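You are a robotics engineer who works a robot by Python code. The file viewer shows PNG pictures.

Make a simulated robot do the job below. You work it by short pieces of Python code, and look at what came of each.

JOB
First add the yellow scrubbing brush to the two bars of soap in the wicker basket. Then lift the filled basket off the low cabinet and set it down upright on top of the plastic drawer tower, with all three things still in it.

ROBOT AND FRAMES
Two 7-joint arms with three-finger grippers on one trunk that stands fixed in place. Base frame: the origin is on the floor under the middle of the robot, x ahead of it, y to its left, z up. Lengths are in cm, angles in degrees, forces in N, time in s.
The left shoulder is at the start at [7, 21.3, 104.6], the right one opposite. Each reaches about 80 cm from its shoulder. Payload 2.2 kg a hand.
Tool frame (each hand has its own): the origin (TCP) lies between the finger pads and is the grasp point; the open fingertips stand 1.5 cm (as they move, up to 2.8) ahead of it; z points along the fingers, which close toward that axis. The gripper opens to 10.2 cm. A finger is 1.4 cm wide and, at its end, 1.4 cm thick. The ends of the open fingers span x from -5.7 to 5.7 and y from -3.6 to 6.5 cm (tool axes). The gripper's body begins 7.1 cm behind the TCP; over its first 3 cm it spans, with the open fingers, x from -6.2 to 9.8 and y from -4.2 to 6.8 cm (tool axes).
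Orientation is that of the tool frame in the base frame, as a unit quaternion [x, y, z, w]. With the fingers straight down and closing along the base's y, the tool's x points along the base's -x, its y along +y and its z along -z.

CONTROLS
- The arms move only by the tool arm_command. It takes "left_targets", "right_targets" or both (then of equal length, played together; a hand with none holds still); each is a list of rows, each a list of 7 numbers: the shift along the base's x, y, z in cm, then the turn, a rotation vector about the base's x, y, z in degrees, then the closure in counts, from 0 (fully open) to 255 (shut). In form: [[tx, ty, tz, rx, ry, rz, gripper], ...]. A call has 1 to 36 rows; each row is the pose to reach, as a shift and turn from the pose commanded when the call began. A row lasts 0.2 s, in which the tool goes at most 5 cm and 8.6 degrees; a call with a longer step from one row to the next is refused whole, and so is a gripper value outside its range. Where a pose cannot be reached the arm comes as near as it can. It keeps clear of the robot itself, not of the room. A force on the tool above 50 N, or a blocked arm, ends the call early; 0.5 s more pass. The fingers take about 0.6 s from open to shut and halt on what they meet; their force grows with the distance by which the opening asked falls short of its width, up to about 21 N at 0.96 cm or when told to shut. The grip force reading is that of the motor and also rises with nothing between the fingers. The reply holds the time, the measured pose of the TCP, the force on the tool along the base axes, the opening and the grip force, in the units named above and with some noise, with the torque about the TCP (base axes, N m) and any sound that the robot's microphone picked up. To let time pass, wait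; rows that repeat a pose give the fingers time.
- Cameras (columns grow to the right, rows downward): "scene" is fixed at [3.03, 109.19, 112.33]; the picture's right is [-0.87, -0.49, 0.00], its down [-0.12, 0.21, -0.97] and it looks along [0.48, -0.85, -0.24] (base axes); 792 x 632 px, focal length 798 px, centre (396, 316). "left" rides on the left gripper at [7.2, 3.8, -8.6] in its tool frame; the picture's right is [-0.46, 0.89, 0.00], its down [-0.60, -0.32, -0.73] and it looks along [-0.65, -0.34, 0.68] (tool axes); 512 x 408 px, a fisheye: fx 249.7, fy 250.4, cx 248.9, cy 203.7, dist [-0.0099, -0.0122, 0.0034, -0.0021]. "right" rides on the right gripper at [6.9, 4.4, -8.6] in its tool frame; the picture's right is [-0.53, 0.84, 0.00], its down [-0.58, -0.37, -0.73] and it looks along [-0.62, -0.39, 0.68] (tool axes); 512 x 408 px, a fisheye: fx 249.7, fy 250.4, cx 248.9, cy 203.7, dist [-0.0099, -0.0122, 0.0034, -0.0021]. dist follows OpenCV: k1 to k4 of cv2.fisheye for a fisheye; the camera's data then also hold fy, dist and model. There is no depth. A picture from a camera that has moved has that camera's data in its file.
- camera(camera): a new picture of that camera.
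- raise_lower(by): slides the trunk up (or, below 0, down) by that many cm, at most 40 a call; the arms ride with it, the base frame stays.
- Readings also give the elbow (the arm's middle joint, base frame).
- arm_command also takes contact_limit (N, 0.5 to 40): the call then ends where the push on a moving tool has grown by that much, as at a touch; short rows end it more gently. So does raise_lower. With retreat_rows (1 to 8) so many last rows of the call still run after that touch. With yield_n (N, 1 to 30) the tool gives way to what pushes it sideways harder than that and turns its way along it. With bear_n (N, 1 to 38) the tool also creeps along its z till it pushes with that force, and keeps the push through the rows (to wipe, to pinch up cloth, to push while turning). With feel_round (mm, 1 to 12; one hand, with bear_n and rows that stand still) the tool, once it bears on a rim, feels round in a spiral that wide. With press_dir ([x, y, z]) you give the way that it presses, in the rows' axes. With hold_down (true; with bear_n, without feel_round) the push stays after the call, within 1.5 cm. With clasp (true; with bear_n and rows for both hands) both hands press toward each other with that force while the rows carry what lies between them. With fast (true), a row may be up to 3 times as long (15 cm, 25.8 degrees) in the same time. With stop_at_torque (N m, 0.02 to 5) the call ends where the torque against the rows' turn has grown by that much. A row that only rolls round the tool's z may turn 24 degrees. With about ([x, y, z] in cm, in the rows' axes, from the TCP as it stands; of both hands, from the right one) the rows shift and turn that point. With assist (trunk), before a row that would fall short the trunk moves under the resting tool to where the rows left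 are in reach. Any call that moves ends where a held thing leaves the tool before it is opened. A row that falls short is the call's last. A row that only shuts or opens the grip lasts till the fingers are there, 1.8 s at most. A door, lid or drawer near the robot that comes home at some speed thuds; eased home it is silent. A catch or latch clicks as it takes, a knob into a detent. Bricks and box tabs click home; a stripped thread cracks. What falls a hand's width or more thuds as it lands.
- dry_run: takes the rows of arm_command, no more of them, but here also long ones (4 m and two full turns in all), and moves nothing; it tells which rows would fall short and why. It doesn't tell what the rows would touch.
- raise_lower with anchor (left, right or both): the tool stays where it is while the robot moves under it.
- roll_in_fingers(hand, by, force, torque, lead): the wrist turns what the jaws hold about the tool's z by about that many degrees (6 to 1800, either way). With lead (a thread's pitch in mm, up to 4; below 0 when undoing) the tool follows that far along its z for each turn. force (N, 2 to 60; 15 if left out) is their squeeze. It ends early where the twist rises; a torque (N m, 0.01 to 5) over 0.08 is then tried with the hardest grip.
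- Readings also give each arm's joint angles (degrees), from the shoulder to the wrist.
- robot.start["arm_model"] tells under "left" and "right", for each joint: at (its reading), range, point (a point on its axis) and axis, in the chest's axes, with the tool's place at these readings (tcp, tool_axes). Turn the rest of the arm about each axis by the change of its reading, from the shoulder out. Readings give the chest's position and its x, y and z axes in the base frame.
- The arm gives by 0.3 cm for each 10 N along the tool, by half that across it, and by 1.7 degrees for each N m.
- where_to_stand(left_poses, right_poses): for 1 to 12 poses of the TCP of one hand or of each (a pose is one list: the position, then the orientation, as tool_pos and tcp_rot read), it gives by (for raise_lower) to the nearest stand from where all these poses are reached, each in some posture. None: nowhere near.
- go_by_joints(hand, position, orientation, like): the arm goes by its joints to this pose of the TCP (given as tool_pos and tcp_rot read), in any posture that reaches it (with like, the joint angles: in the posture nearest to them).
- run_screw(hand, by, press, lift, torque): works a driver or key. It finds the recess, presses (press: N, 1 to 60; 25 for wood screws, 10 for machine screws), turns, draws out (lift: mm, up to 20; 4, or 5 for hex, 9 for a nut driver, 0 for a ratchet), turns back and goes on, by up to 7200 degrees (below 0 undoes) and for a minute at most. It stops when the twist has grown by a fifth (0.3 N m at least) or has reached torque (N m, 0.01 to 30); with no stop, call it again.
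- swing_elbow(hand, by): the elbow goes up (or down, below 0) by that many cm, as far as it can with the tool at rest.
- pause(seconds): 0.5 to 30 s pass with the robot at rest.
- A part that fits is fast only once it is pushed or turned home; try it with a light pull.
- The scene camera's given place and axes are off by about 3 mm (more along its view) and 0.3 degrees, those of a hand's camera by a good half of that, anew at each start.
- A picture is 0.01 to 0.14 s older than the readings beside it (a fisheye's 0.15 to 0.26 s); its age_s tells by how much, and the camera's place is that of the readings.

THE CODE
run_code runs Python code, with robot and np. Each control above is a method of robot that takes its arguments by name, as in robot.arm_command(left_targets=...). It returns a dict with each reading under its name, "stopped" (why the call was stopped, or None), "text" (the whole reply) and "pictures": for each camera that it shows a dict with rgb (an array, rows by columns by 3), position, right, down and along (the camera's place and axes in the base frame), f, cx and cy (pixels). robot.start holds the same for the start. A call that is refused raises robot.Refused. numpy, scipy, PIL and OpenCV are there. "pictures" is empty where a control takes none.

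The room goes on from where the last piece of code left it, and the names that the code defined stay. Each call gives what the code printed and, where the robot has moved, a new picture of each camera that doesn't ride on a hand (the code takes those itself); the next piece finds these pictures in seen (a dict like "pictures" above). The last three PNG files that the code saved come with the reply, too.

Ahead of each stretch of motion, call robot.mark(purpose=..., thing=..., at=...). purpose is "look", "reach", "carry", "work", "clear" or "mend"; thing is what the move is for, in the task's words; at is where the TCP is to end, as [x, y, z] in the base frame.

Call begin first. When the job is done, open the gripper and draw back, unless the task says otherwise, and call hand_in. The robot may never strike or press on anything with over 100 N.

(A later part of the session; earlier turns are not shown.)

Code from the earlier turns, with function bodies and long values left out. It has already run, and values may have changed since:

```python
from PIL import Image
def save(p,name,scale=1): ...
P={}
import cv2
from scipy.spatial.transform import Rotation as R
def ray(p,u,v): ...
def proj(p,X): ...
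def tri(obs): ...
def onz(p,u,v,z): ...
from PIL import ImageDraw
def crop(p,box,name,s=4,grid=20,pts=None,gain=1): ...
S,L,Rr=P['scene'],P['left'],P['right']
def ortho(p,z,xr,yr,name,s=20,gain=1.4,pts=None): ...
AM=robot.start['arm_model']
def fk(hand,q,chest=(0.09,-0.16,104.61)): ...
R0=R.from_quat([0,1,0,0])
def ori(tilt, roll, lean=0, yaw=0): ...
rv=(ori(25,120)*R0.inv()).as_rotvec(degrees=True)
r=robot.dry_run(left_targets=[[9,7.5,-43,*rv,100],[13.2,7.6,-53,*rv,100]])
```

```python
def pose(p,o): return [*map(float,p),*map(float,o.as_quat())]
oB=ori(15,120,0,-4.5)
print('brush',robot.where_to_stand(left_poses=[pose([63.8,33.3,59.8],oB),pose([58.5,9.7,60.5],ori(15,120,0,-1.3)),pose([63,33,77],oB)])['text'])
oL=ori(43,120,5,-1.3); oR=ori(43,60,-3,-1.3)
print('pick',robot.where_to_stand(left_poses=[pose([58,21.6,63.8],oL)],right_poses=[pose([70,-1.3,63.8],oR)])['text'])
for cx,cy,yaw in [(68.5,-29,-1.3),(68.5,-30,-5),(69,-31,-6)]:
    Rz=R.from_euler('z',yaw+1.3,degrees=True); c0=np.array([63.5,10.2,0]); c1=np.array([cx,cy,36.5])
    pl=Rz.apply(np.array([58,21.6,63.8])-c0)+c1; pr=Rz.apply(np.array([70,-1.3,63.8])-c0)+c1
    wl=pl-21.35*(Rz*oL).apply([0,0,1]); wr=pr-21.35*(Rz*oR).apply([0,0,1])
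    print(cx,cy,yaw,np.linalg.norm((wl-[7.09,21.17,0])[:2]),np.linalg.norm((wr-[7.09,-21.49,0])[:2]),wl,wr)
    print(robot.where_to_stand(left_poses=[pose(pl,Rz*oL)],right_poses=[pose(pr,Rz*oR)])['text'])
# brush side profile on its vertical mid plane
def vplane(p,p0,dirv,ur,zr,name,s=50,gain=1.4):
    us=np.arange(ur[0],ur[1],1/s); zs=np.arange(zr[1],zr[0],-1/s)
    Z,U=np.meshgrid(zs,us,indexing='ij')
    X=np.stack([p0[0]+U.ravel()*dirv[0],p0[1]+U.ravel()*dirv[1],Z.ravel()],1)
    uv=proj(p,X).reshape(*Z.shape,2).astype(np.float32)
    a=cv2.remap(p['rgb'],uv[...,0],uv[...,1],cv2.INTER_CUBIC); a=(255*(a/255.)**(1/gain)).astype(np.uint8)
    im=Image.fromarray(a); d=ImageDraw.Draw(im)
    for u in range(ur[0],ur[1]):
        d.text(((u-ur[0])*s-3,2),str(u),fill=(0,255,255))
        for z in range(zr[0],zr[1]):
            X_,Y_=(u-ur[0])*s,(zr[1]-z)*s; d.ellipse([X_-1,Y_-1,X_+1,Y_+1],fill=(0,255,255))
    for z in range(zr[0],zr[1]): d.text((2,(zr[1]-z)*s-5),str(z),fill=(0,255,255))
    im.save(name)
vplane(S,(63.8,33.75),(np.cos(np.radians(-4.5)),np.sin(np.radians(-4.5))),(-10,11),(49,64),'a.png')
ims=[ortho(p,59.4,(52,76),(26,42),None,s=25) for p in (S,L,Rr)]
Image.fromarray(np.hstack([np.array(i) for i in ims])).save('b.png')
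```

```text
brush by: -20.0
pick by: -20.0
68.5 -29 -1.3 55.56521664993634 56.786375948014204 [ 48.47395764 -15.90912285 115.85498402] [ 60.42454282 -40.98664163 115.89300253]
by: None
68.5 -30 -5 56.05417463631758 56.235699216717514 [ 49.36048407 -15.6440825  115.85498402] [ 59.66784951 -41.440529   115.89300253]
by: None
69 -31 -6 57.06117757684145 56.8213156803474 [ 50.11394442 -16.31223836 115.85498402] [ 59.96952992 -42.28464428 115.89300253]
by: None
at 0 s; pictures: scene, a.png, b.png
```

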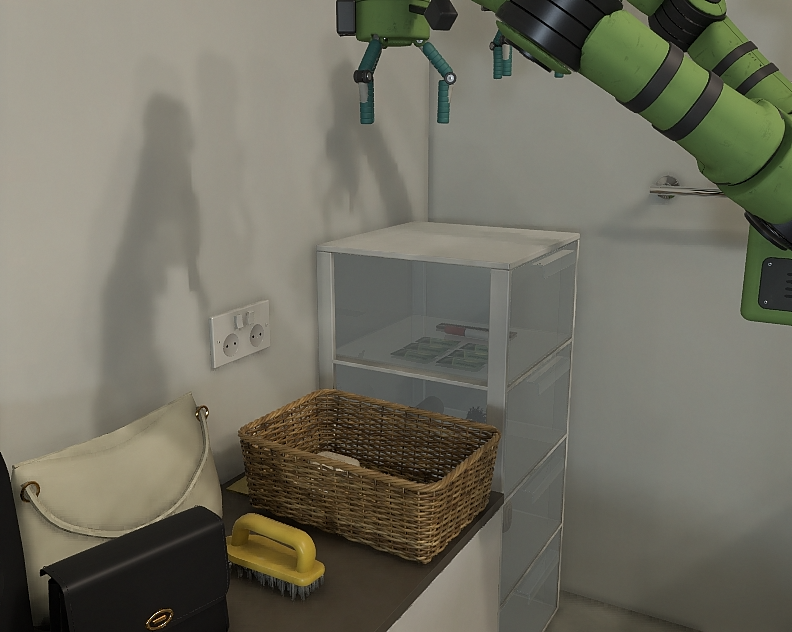

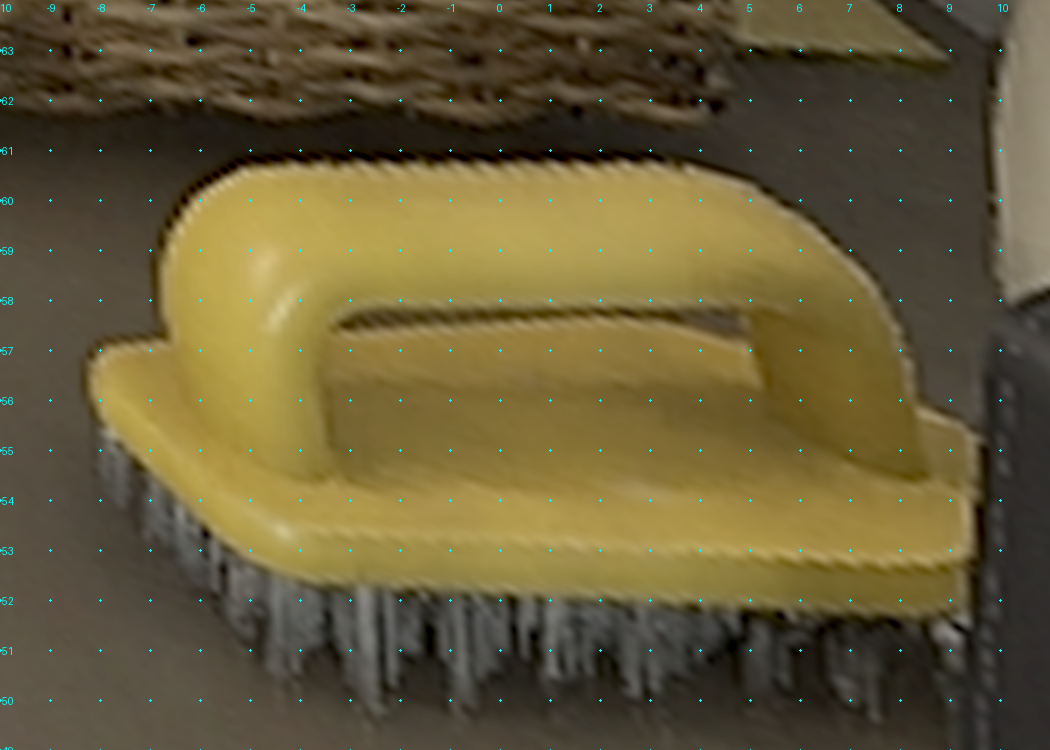

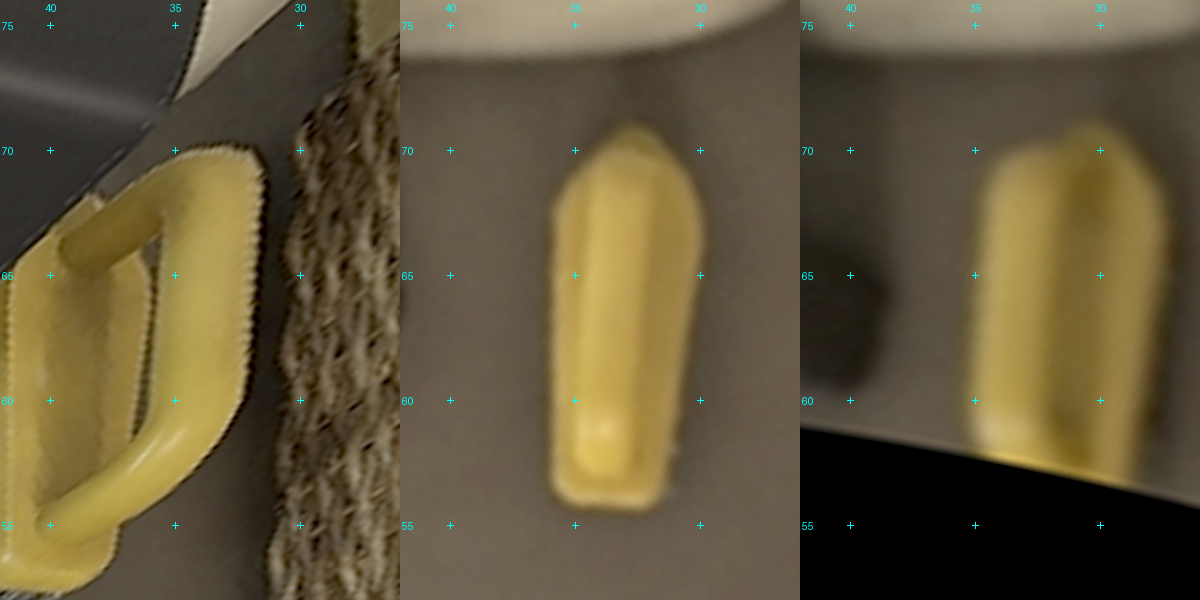

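```python
import time
t0=time.time()
zl=oL.apply([0,0,1]); zr=oR.apply([0,0,1])
print('left wrist scan')
for wx in [38,42,45,48,51,54]:
    row=[]
    for wy in [-6,-8,-10,-12,-14,-16]:
        p=np.array([wx,wy,115.8])+21.35*zl
        row.append(robot.where_to_stand(left_poses=[pose(p,oL)])['by'])
    print(wx,row,round(time.time()-t0))
print('right wrist scan')
for wx in [54,56,58,60]:
    row=[]
    for wy in [-35,-38,-41]:
        p=np.array([wx,wy,115.8])+21.35*zr
        row.append(robot.where_to_stand(right_poses=[pose(p,oR)])['by'])
    print(wx,row,round(time.time()-t0))
```

```text
left wrist scan
38 [0.0, 0.0, 0.0, 0.0, 10.0, 10.0] 1
42 [0.0, 0.0, 10.0, 10.0, 10.0, 10.0] 2
45 [10.0, 10.0, 10.0, 10.0, 10.0, 10.0] 3
48 [10.0, 10.0, 10.0, 10.0, 10.0, None] 3
51 [10.0, 10.0, 10.0, 10.0, None, None] 4
54 [10.0, None, None, None, None, None] 5
right wrist scan
54 [10.0, 10.0, 10.0] 6
56 [10.0, 10.0, 10.0] 7
58 [10.0, 10.0, 10.0] 7
60 [10.0, None, None] 8
at 0 s; pictures: scene
```

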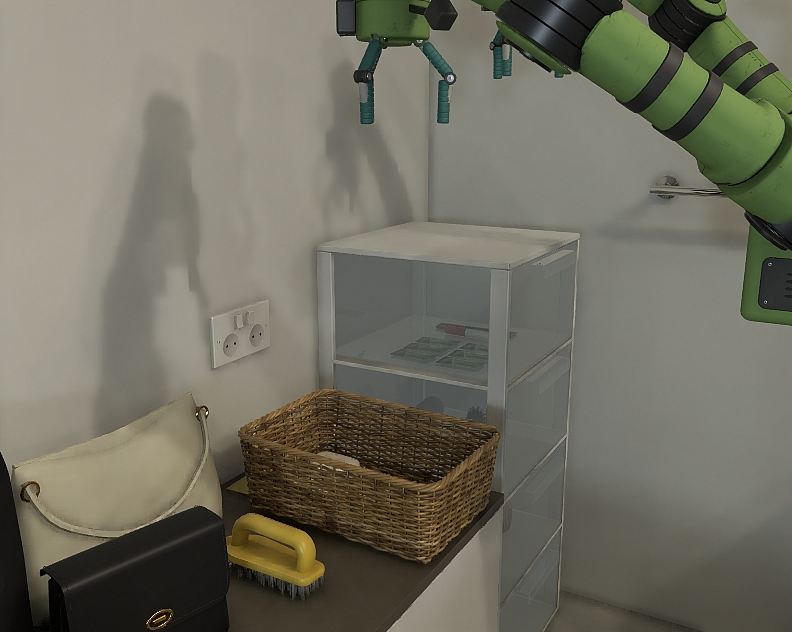

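```python
from scipy.spatial.transform import Slerp
from scipy.interpolate import BSpline
cmd={'left':[np.array(robot.start['left_tool_pos'],float),R0,0],'right':[np.array(robot.start['right_tool_pos'],float),R0,0]}
def ease(n,a=0.25):
    t=np.linspace(0,1,2001); v=np.minimum(1,np.minimum(t,1-t)/a); v=v*v*(3-2*v)*0.85+0.15*np.sqrt(v); s=np.cumsum(v); s=(s-s[0])/(s[-1]-s[0])
    return np.interp(np.arange(1,n+1)/n,t,s)
def path(hand,ctrl,o1=None,g1=None,n=10,rot=(0,1),grip=(0,0.7),start=None):
    p0,o0,g0=start or cmd[hand]
    o1=o0 if o1 is None else o1; g1=g0 if g1 is None else g1
    C=np.array([p0]+[np.array(c,float) for c in ctrl]); k=min(2,len(C)-1)
    kn=np.r_[[0]*k,np.linspace(0,1,len(C)-k+1),[1]*k]
    D=BSpline(kn,C,k)(np.linspace(0,1,600)); al=np.r_[0,np.cumsum(np.linalg.norm(np.diff(D,axis=0),axis=1))]+np.linspace(0,1e-6,600); al/=al[-1]
    sl=Slerp([0,1],R.concatenate([o0,o1])); out=[]
    for s in ease(n):
        p=np.array([np.interp(s,al,D[:,i]) for i in range(3)])
        out.append([p,sl(float(np.clip((s-rot[0])/(rot[1]-rot[0]),0,1))),g0+(g1-g0)*float(np.clip((s-grip[0])/(grip[1]-grip[0]),0,1))])
    return out
def rows(hand,ps):
    p0,o0,_=cmd[hand]
    return [[*map(float,p-p0),*map(float,(o*o0.inv()).as_rotvec(degrees=True)),int(round(g))] for p,o,g in ps]
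def steps(hand,ps):
    q=[cmd[hand]]+ps
    return round(max(np.linalg.norm(b[0]-a[0]) for a,b in zip(q,q[1:])),2),round(max(np.degrees((b[1]*a[1].inv()).magnitude()) for a,b in zip(q,q[1:])),2)
def dry(left=None,right=None):
    a={}
    if left: a['left_targets']=rows('left',left)
    if right: a['right_targets']=rows('right',right)
    return robot.dry_run(**a)['text']
def go(left=None,right=None,show=True,**kw):
    global last
    if left: kw['left_targets']=rows('left',left)
    if right: kw['right_targets']=rows('right',right)
    r=robot.arm_command(**kw); last=r
    for h,ps in (('left',left),('right',right)):
        if ps:
            if r['stopped']: cmd[h]=[np.array(r[h+'_tool_pos'],float),R.from_quat(r[h+'_tcp_rot']),ps[-1][2]]
            else: cmd[h]=[ps[-1][0].copy(),ps[-1][1],ps[-1][2]]
    if show or r['stopped']: print(r['text'])
    return r
def trunk(by,**kw):
    global last
    z0=last['chest position'][2]
    r=robot.raise_lower(by=by,**kw); last=r
    dz=r['chest position'][2]-z0
    for h in cmd: cmd[h][0]=cmd[h][0]+[0,0,dz]
    print(r['text']); return r
def cam(c): return robot.camera(camera=c)['pictures'][c]
last=robot.start
oB=ori(15,120,0,-4.0)
gB=np.array([64.3,32.85,59.8]); preB=gB-9*oB.apply([0,0,1])
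robot.mark(purpose='reach',thing='yellow scrubbing brush',at=gB.tolist())
trunk(-20)
ps=path('left',[preB-8*oB.apply([0,0,1]),preB],oB,55,n=20)
print(steps('left',ps)); t=dry(left=ps+[[gB,oB,55]]); print(t)
if t.startswith('every'):
    go(left=ps)
    L1=cam('left'); save(L1,'a.png',2)
```

```text
t: 3.0
left_tool_pos: [50.18, 26.07, 92.43]
left_tcp_rot: [0.0, 1.0, 0.001, -0.001]
left_force: [-0.4, -0.9, -0.8]
left_ft_torque: [-0.01, -0.03, 0.0]
left_gripper_width: 10.03
left_grasp_force: 0.0
left_joint angles: [129.3, 35.3, -100.6, 63.3, 113.8, -115.2, 30.4]
left_elbow: [27.91, 36.36, 100.78]
right_tool_pos: [49.23, -11.44, 98.78]
right_tcp_rot: [0.0, 1.0, 0.001, 0.001]
right_force: [-0.5, 0.5, 0.2]
right_ft_torque: [-0.01, 0.01, -0.01]
right_gripper_width: 9.97
right_grasp_force: 0.1
right_joint angles: [138.4, 8.7, -113.9, 43.1, -46.2, 115.2, -145.9]
right_elbow: [28.05, -23.31, 106.49]
trunk travel left (down, up): [-38.4, 55.6]
chest position: [-0.09, 0.02, 84.69]
chest axes: [[1.0, 0.0, 0.0002], [0.0, 1.0, 0.0001], [-0.0002, -0.0001, 1.0]]
(np.float64(1.82), np.float64(8.17))
every row is in reach
t: 7.6
left_tool_pos: [62.05, 33.0, 68.26]
left_tcp_rot: [0.875, 0.466, 0.11, 0.07]
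left_force: [-0.1, -0.4, -0.1]
left_ft_torque: [0.01, -0.01, -0.03]
left_gripper_width: 7.69
left_grasp_force: 0.0
left_joint angles: [103.7, 45.6, -105.8, 68.6, 96.5, -73.8, -101.6]
left_elbow: [29.62, 41.04, 89.47]
right_tool_pos: [49.14, -11.27, 98.72]
right_tcp_rot: [0.0, 1.0, 0.0, 0.0]
right_force: [-0.3, 0.0, -0.4]
right_ft_torque: [0.01, -0.01, -0.04]
right_gripper_width: 9.97
right_grasp_force: 0.0
right_joint angles: [138.4, 8.8, -113.9, 43.3, -46.2, 115.1, -145.8]
right_elbow: [28.16, -23.39, 106.35]
left joints allow a turn about the tool's z of: [70.0, -270.0]
trunk travel left (down, up): [-38.4, 55.6]
chest position: [-0.07, 0.02, 84.64]
chest axes: [[1.0, 0.0, 0.0], [0.0, 1.0, 0.0], [0.0, 0.0, 1.0]]
at 8 s; pictures: scene, a.png
```

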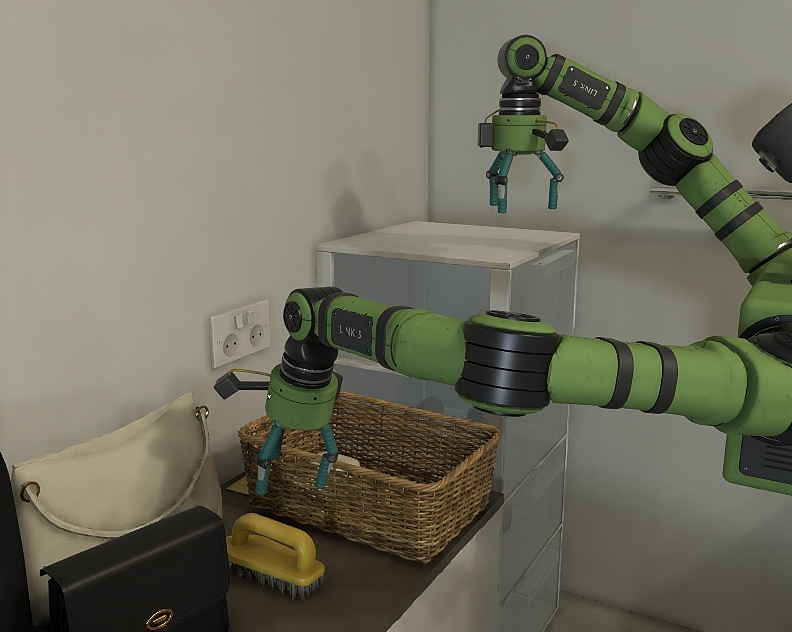

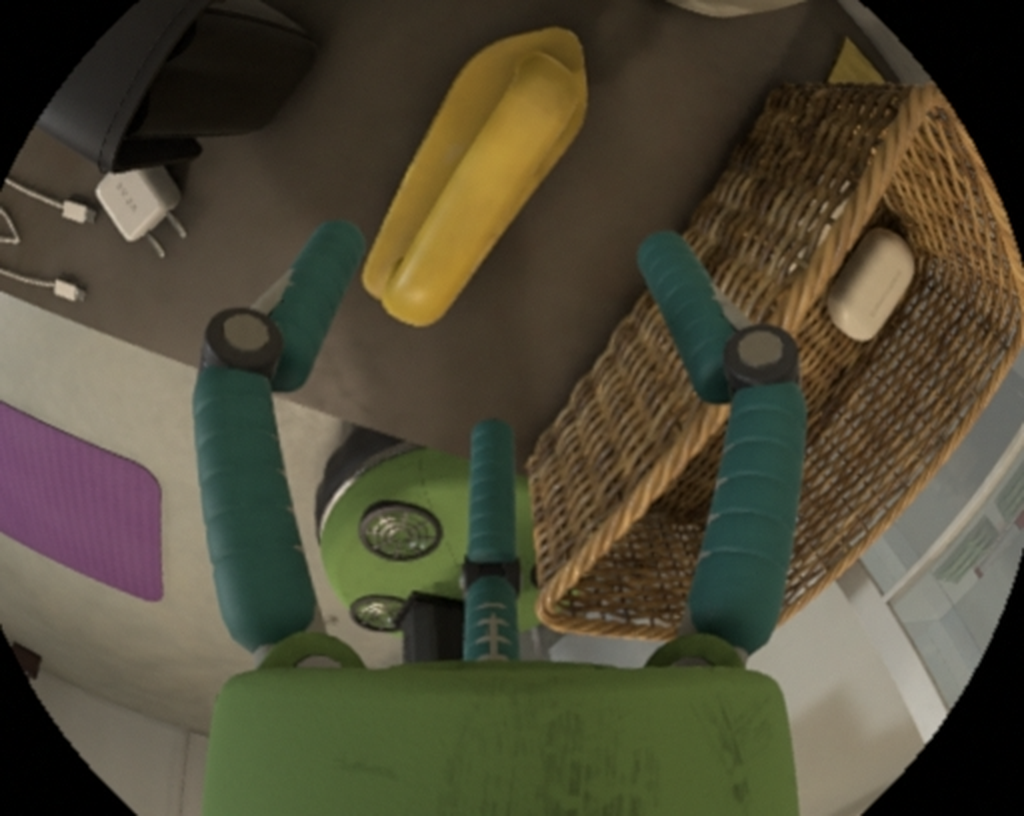

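```python
ims=[ortho(p,59.2,(52,76),(26,42),None,s=30) for p in (L,L1)]
Image.fromarray(np.hstack([np.array(i) for i in ims])).save('a.png')
ims=[ortho(p,64.4,(42,85),(-6,27),None,s=20) for p in (L,L1)]
Image.fromarray(np.hstack([np.array(i) for i in ims])).save('b.png')
print('usb plug',tri([(L,356.5,8),(L1,39,106)]))
print('sheet corner',tri([(S,226,488),(L1,423.5,19)]))
print('brush tip',tri([(L,307,91),(L1,285,15)]))
crop(seen['scene'],(200,270,400,510),'c.png',5,gain=1.3,pts=[np.array(last['left_tool_pos'])]+[np.array(last['left_tool_pos'])+oB.apply([4.55*np.cos(a),4.55*np.sin(a),z]) for a in np.radians([90,210,330]) for z in (2.2,0,-3)])
```

```text
usb plug (array([55.07, 55.7 , 51.47]), [[-0.4, -0.1], [-0.6, -0.4]])
sheet corner (array([86.28, 18.16, 53.21]), [[-0.0, -0.0], [0.0, 0.1]])
brush tip (array([74.04, 32.64, 52.21]), [[-0.1, 0.6], [-1.6, 0.6]])
at 8 s; pictures: a.png, b.png, c.png
```

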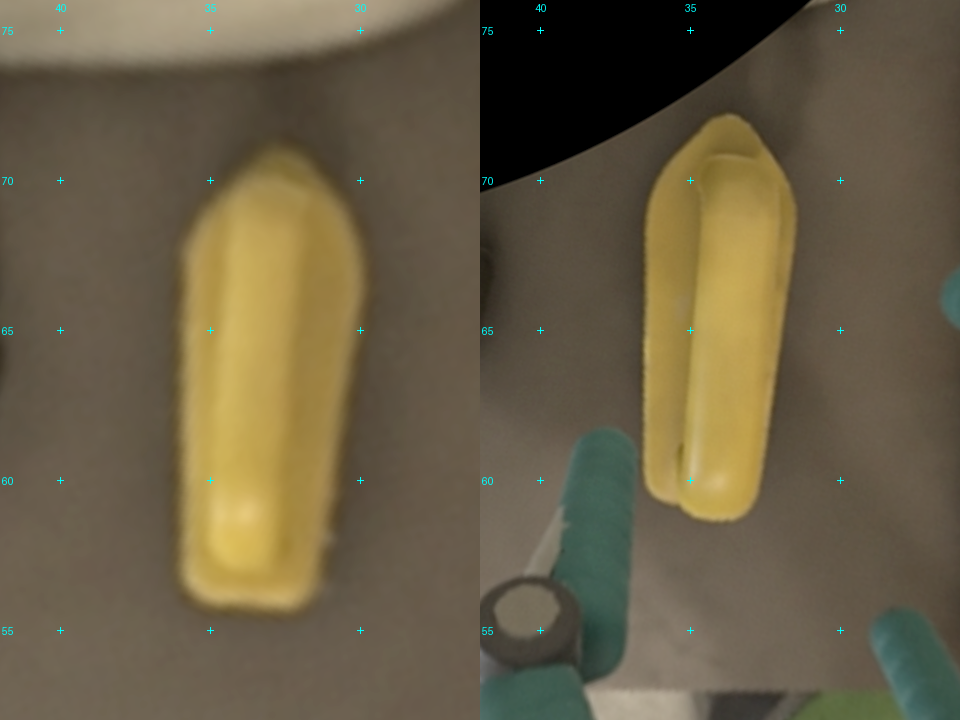

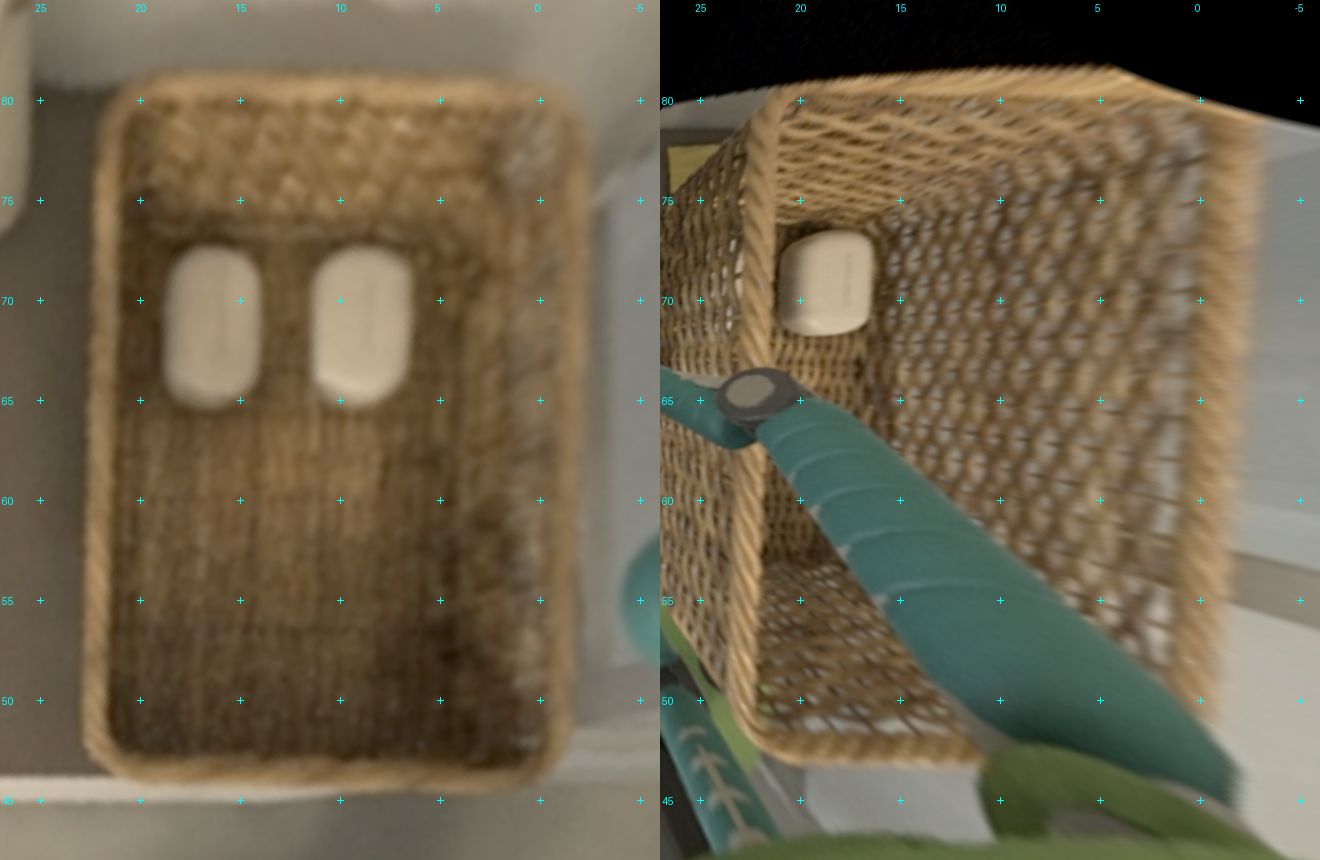

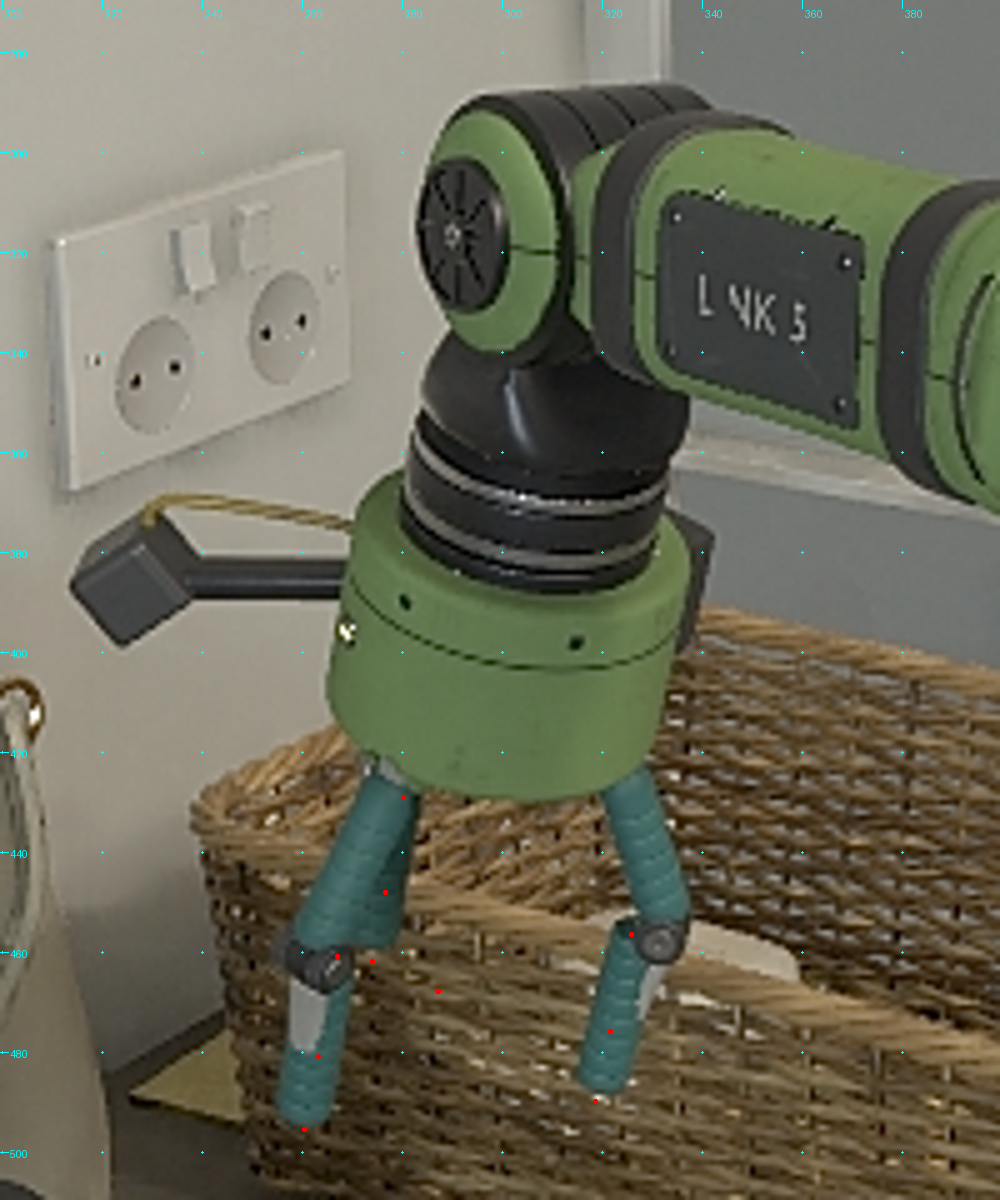

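```python
gB=np.array([64.6,32.85,59.9])
robot.mark(purpose='reach',thing='yellow scrubbing brush',at=gB.tolist())
ps=path('left',[gB],n=7)
ps+= [[gB,oB,g] for g in (110,170,255,255)]
go(left=ps)
L2=cam('left'); save(L2,'a.png',2)
crop(cam('scene'),(180,400,400,620),'b.png',4,gain=1.3)
```

```text
t: 10.9
left_tool_pos: [64.57, 32.96, 59.58]
left_tcp_rot: [0.875, 0.466, 0.109, 0.07]
left_force: [0.3, -0.3, -0.3]
left_mean force: [0.04, 0.05, 0.08]
left_ft_torque: [0.01, -0.01, 0.01]
left_gripper_width: 0.0
left_grasp_force: 21.2
left_joint angles: [93.0, 39.5, -106.7, 57.3, 96.7, -64.2, -106.1]
left_elbow: [32.0, 38.22, 85.16]
right_tool_pos: [49.14, -11.27, 98.72]
right_tcp_rot: [0.0, 1.0, 0.0, 0.0]
right_force: [0.2, 0.6, 0.5]
right_mean force: [0.15, -0.09, -0.26]
right_ft_torque: [0.03, 0.04, -0.02]
right_gripper_width: 9.97
right_grasp_force: 0.0
right_joint angles: [138.4, 9.1, -113.9, 43.9, -46.2, 114.8, -145.6]
right_elbow: [27.8, -23.8, 106.64]
left joints allow a turn about the tool's z of: [60.0, -280.0]
trunk travel left (down, up): [-38.4, 55.6]
chest position: [0.02, 0.02, 84.67]
chest axes: [[1.0, 0.0, 0.0], [0.0, 1.0, 0.0], [0.0, 0.0, 1.0]]
at 11 s; pictures: scene, a.png, b.png
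```

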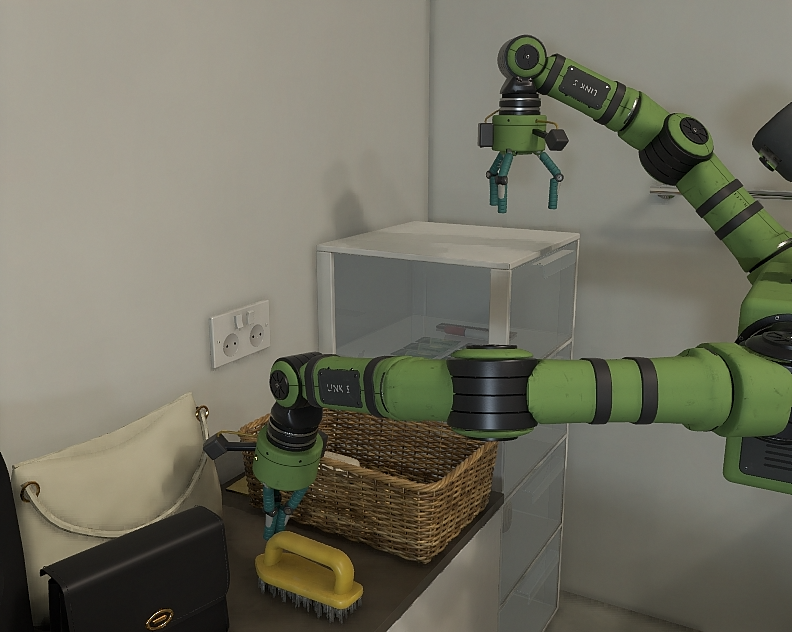

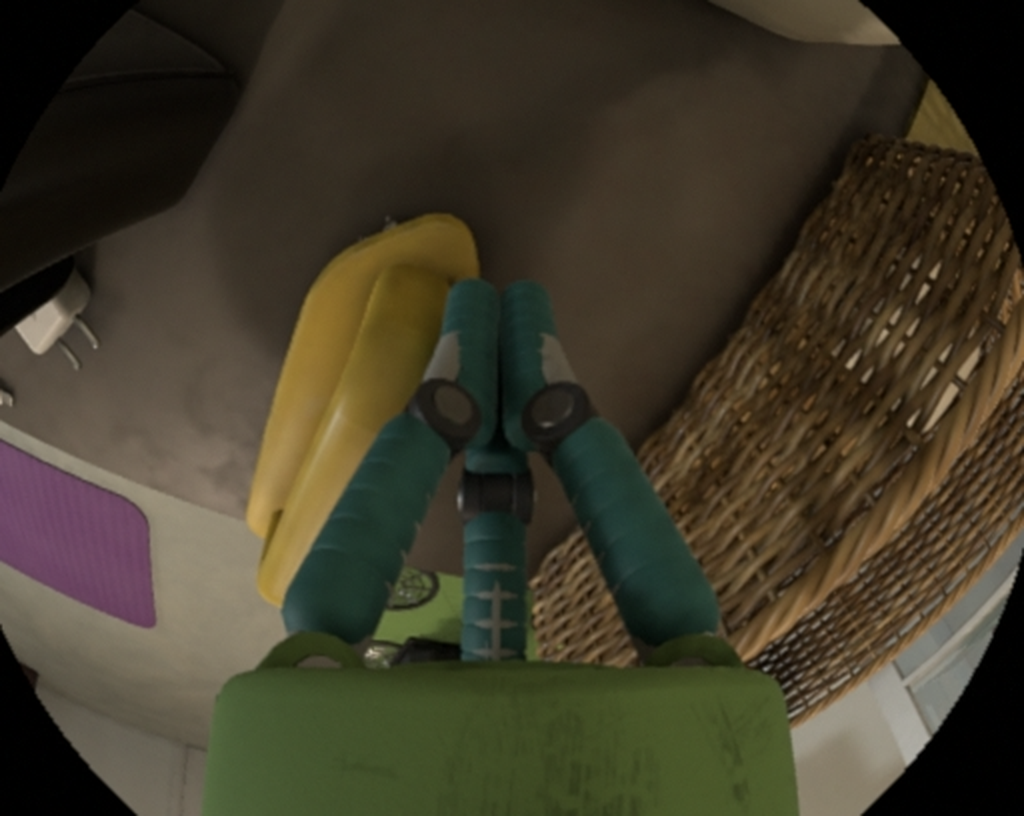

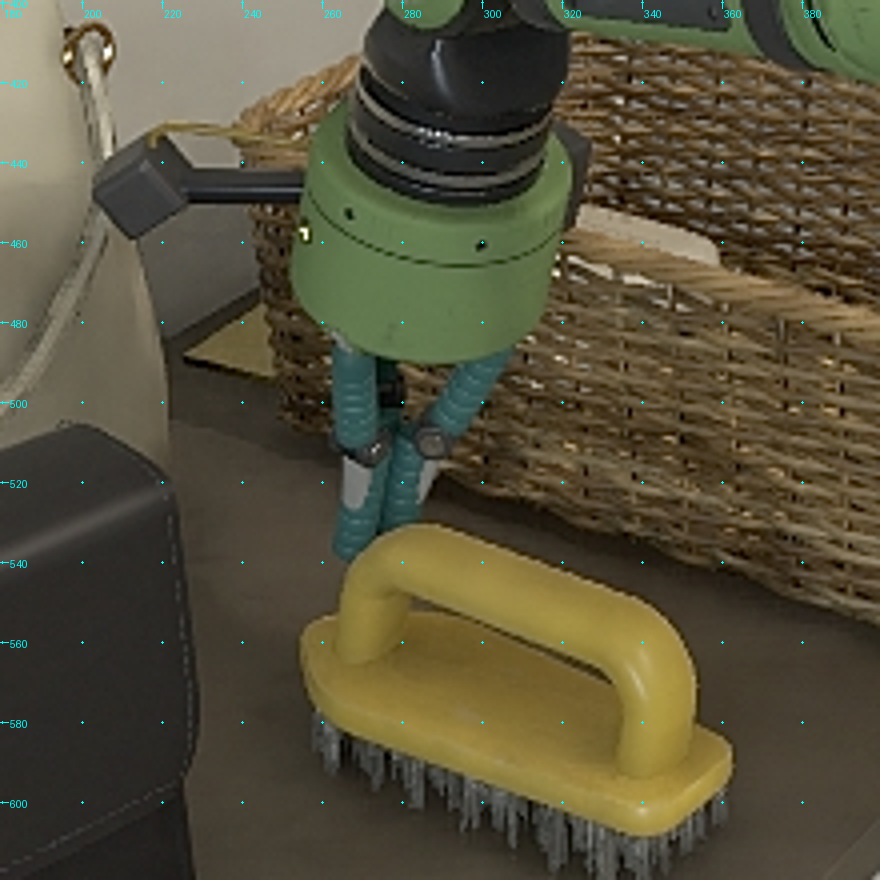

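```python
S2=cam('scene'); L2=cam('left'); R2=cam('right')
ims=[ortho(p,59.2,(44,72),(27,43),None,s=28) for p in (S2,L2)]
Image.fromarray(np.hstack([np.array(i) for i in ims])).save('a.png')
vplane(S2,(57,35.5),(1,0),(-10,11),(49,64),'b.png')
d=np.abs(S2['rgb'].astype(int)-S['rgb'].astype(int)).sum(2)
Image.fromarray(np.clip(d*2,0,255).astype(np.uint8)).save('c.png')
```

```text
at 11 s; pictures: a.png, b.png, c.png
```

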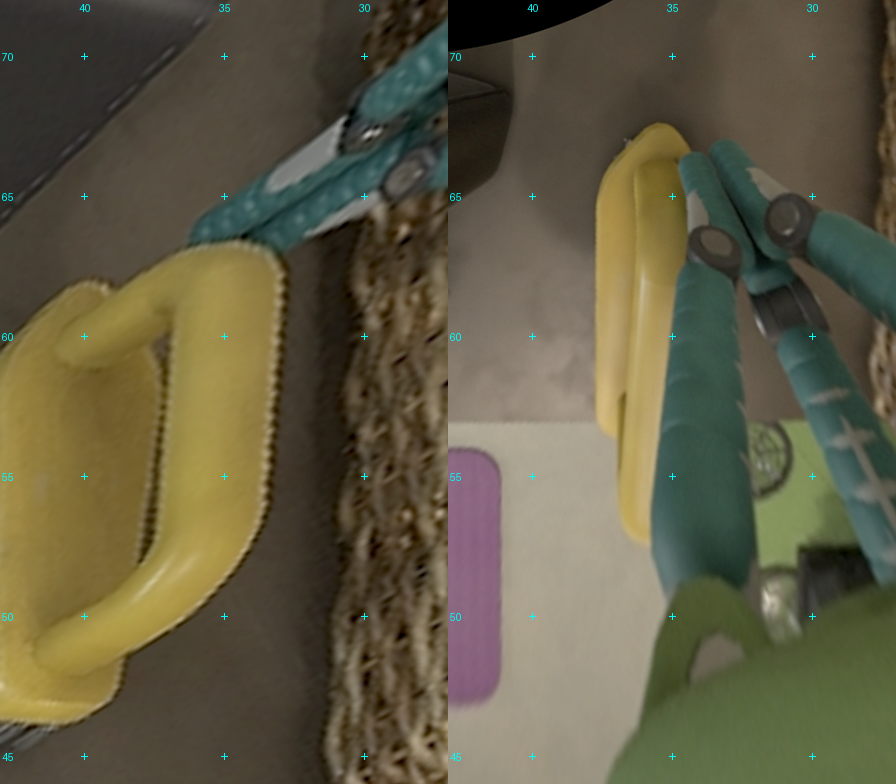

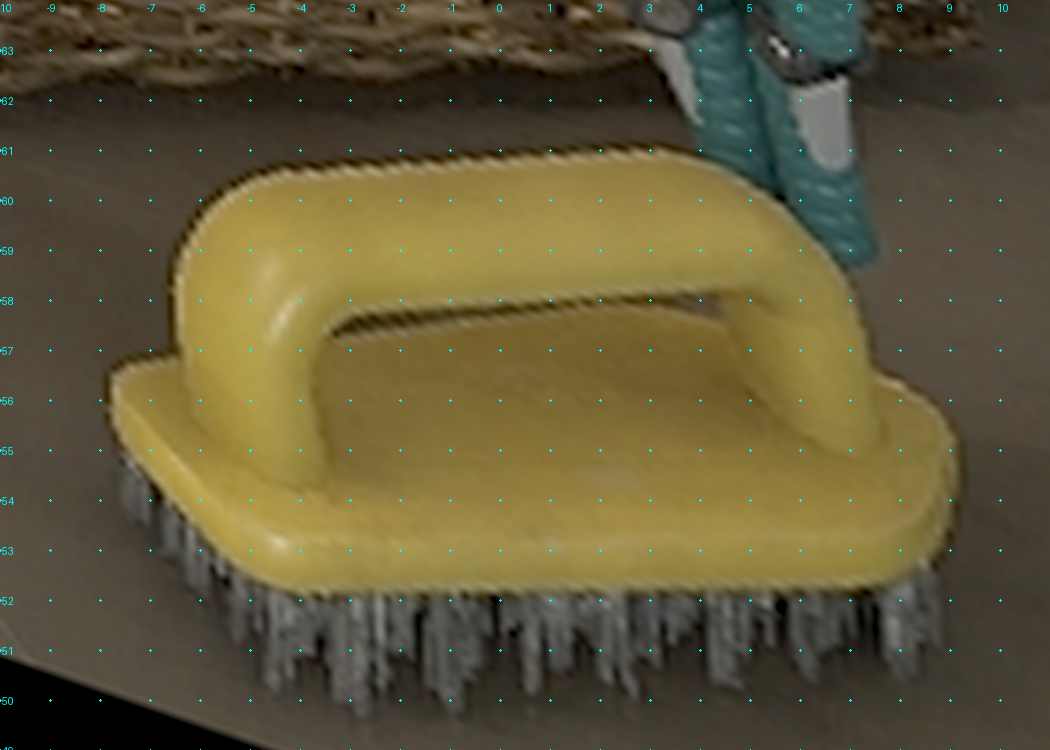

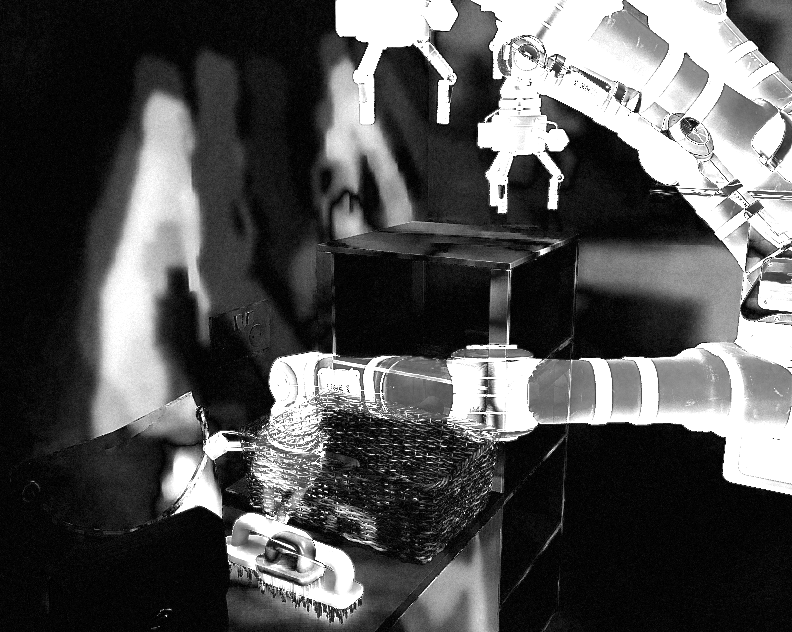

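```python
gB=np.array([57.4,34.6,59.9]); preB=gB-6*oB.apply([0,0,1])
robot.mark(purpose='mend',thing='yellow scrubbing brush',at=gB.tolist())
ps=path('left',[[64.4,32.85,66.8],preB],oB,45,n=9,grip=(0.45,0.95))
print(steps('left',ps))
go(left=ps)
L3=cam('left'); save(L3,'a.png',2)
ortho(L3,59.2,(46,70),(27,43),'b.png',s=30)
```

```text
(np.float64(1.81), np.float64(0.0))
t: 13.1
left_tool_pos: [56.03, 34.59, 65.54]
left_tcp_rot: [0.875, 0.467, 0.111, 0.071]
left_force: [-0.1, 0.2, 0.3]
left_ft_torque: [0.01, 0.0, -0.01]
left_gripper_width: 8.16
left_grasp_force: 0.0
left_joint angles: [104.8, 58.8, -108.3, 88.7, 91.4, -70.9, -94.1]
left_elbow: [24.78, 45.6, 88.38]
right_tool_pos: [49.14, -11.27, 98.72]
right_tcp_rot: [0.0, 1.0, 0.0, 0.0]
right_force: [0.6, -0.1, 0.1]
right_ft_torque: [-0.02, 0.03, -0.02]
right_gripper_width: 9.97
right_grasp_force: 0.0
right_joint angles: [138.4, 8.9, -113.9, 43.6, -46.2, 115.0, -145.7]
right_elbow: [28.03, -23.33, 106.24]
left joints allow a turn about the tool's z of: [70.0, -260.0]
trunk travel left (down, up): [-38.4, 55.6]
chest position: [0.05, -0.02, 84.65]
chest axes: [[1.0, 0.0, 0.0], [0.0, 1.0, 0.0], [0.0, 0.0, 1.0]]
at 13 s; pictures: scene, a.png, b.png
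```

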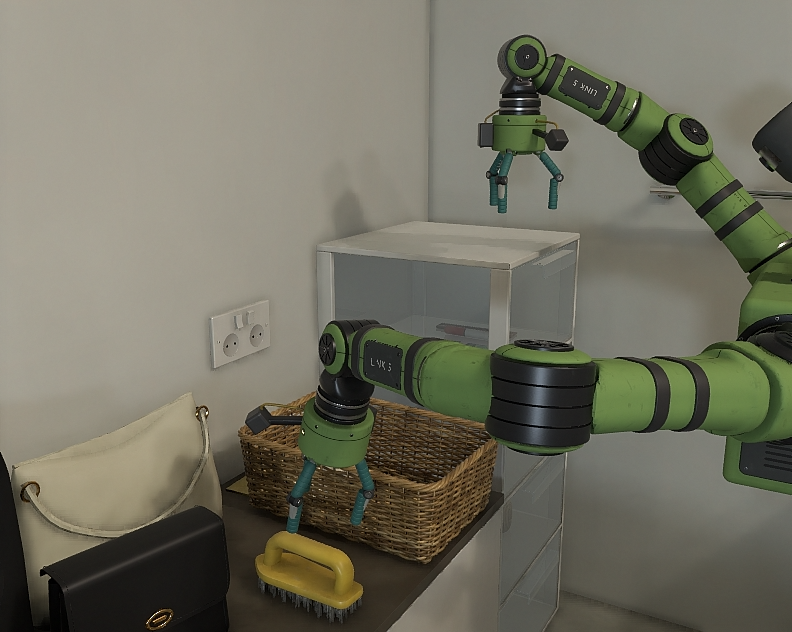

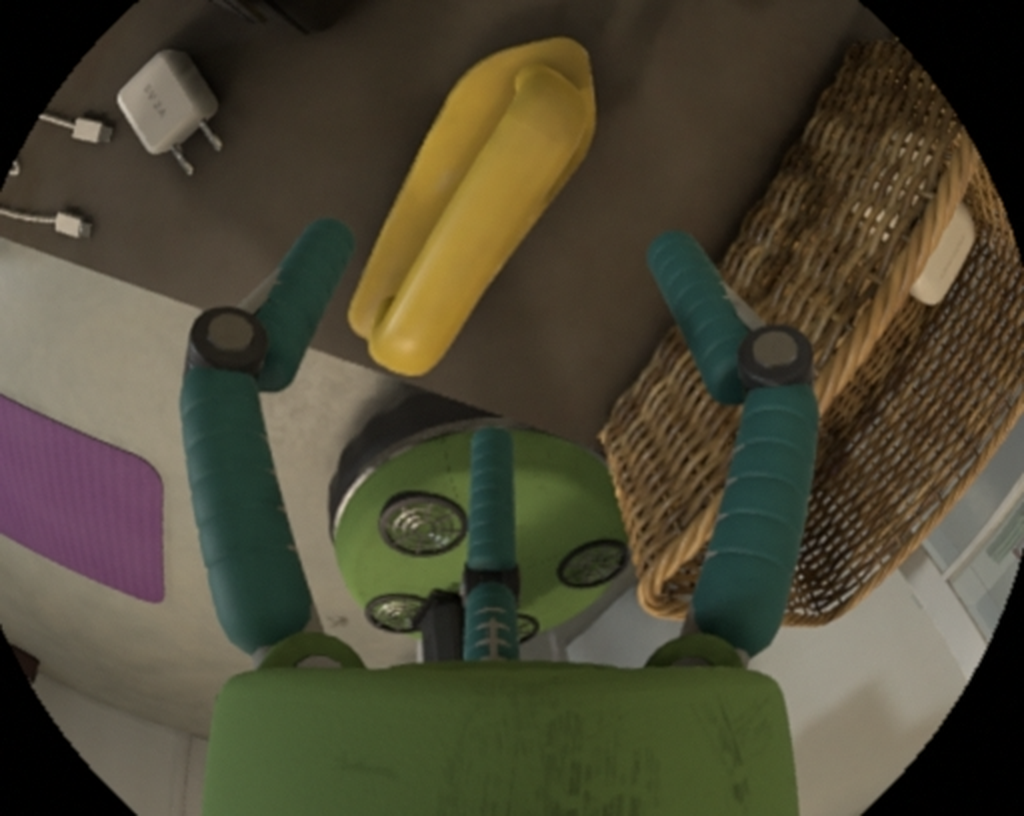

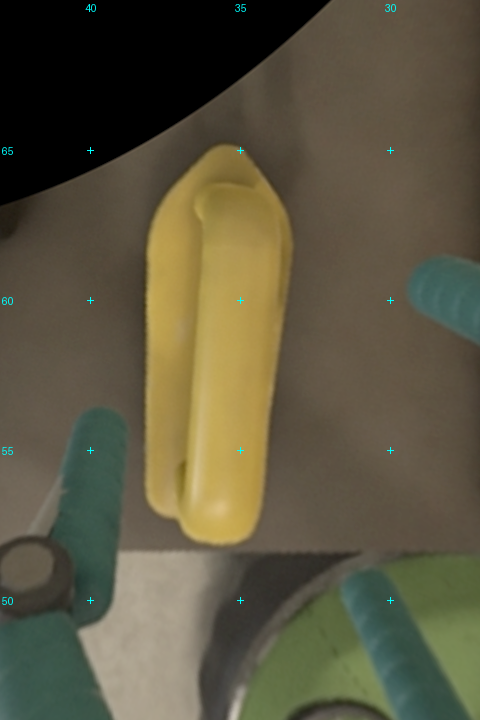

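```python
gB=np.array([57.7,34.55,59.9])
robot.mark(purpose='reach',thing='yellow scrubbing brush',at=gB.tolist())
go(left=path('left',[gB],g1=60,n=5))
L4=cam('left'); save(L4,'a.png',2)
```

```text
t: 14.6
left_tool_pos: [57.79, 34.61, 59.7]
left_tcp_rot: [0.875, 0.467, 0.11, 0.07]
left_force: [-0.2, 0.5, 0.3]
left_ft_torque: [-0.01, -0.01, 0.01]
left_gripper_width: 7.68
left_grasp_force: 0.1
left_joint angles: [98.2, 54.7, -110.7, 82.3, 90.7, -63.0, -95.7]
left_elbow: [26.7, 44.49, 86.56]
right_tool_pos: [49.14, -11.28, 98.73]
right_tcp_rot: [0.0, 1.0, 0.0, 0.0]
right_force: [-0.9, -0.1, -0.6]
right_ft_torque: [0.02, 0.0, 0.0]
right_gripper_width: 9.97
right_grasp_force: 0.1
right_joint angles: [138.4, 8.9, -113.9, 43.4, -46.2, 115.1, -145.8]
right_elbow: [28.03, -23.33, 106.24]
left joints allow a turn about the tool's z of: [70.0, -260.0]
trunk travel left (down, up): [-38.4, 55.6]
chest position: [0.05, -0.02, 84.61]
chest axes: [[1.0, 0.0, 0.0], [0.0, 1.0, 0.0], [0.0, 0.0, 1.0]]
at 15 s; pictures: scene, a.png
```

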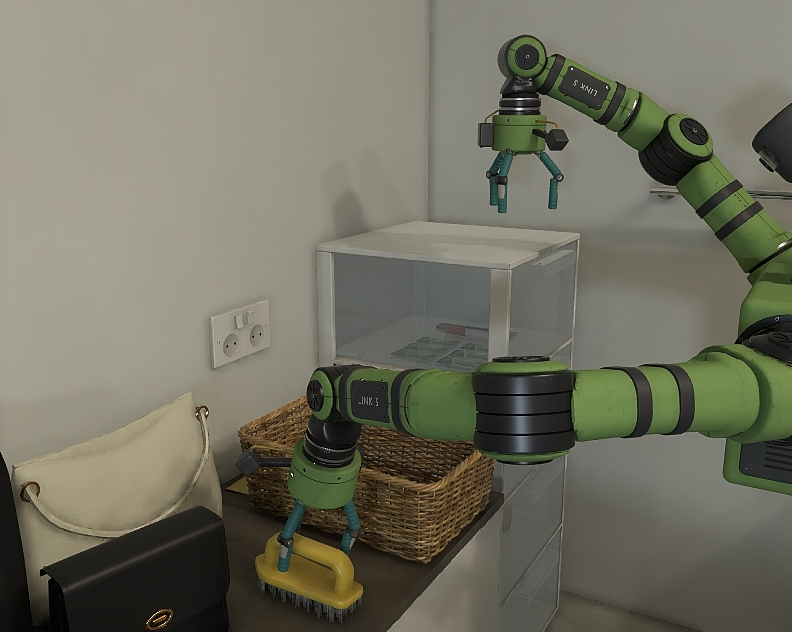

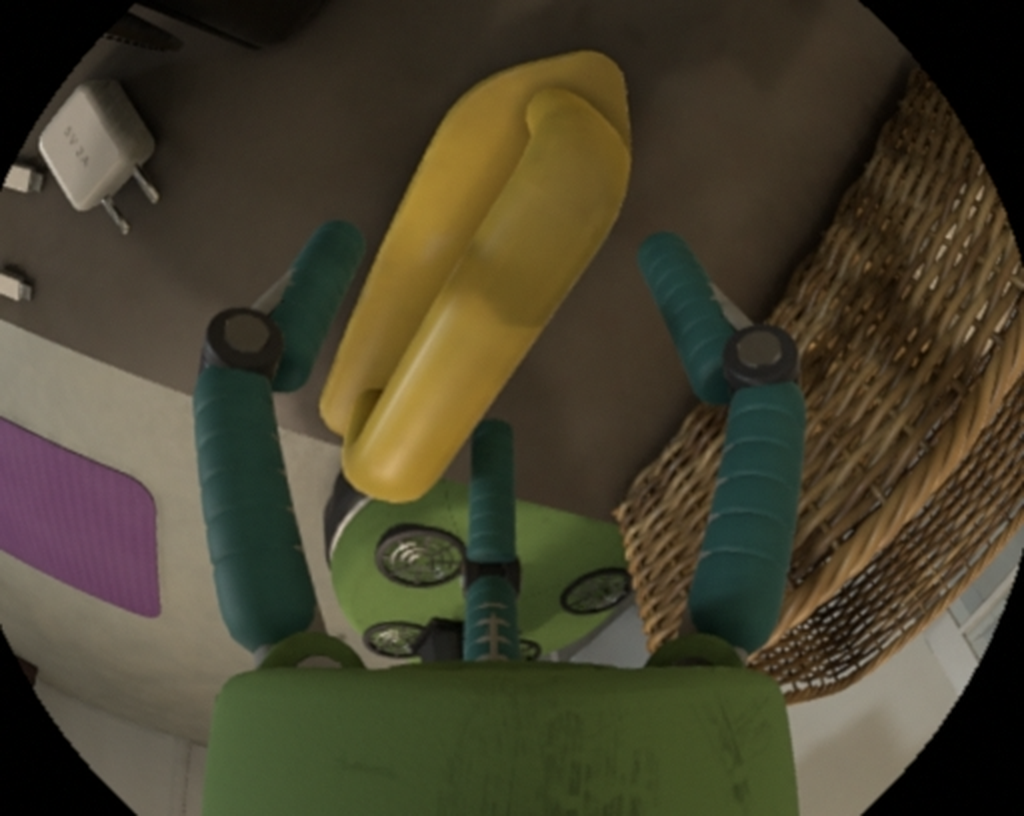

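```python
go(left=[[gB,oB,g] for g in (125,160,185)])
L5=cam('left'); save(L5,'a.png',2)
```

```text
t: 15.7
left_tool_pos: [57.8, 34.61, 59.7]
left_tcp_rot: [0.875, 0.466, 0.109, 0.07]
left_force: [-0.1, 0.1, -0.1]
left_mean force: [0.08, -0.08, 0.04]
left_ft_torque: [0.0, -0.03, -0.03]
left_gripper_width: 3.58
left_grasp_force: 20.1
left_joint angles: [98.1, 54.7, -110.7, 82.3, 90.6, -63.0, -95.7]
left_elbow: [26.7, 44.49, 86.56]
right_tool_pos: [49.14, -11.27, 98.72]
right_tcp_rot: [0.0, 1.0, 0.0, 0.0]
right_force: [0.6, 0.8, 0.2]
right_mean force: [0.02, -0.17, -0.35]
right_ft_torque: [-0.04, 0.01, 0.03]
right_gripper_width: 9.97
right_grasp_force: 0.1
right_joint angles: [138.4, 8.9, -113.9, 43.4, -46.2, 115.1, -145.7]
right_elbow: [28.03, -23.33, 106.24]
left joints allow a turn about the tool's z of: [70.0, -260.0]
trunk travel left (down, up): [-38.4, 55.6]
chest position: [0.05, -0.02, 84.61]
chest axes: [[1.0, 0.0, 0.0], [0.0, 1.0, 0.0], [0.0, 0.0, 1.0]]
at 16 s; pictures: scene, a.png
```

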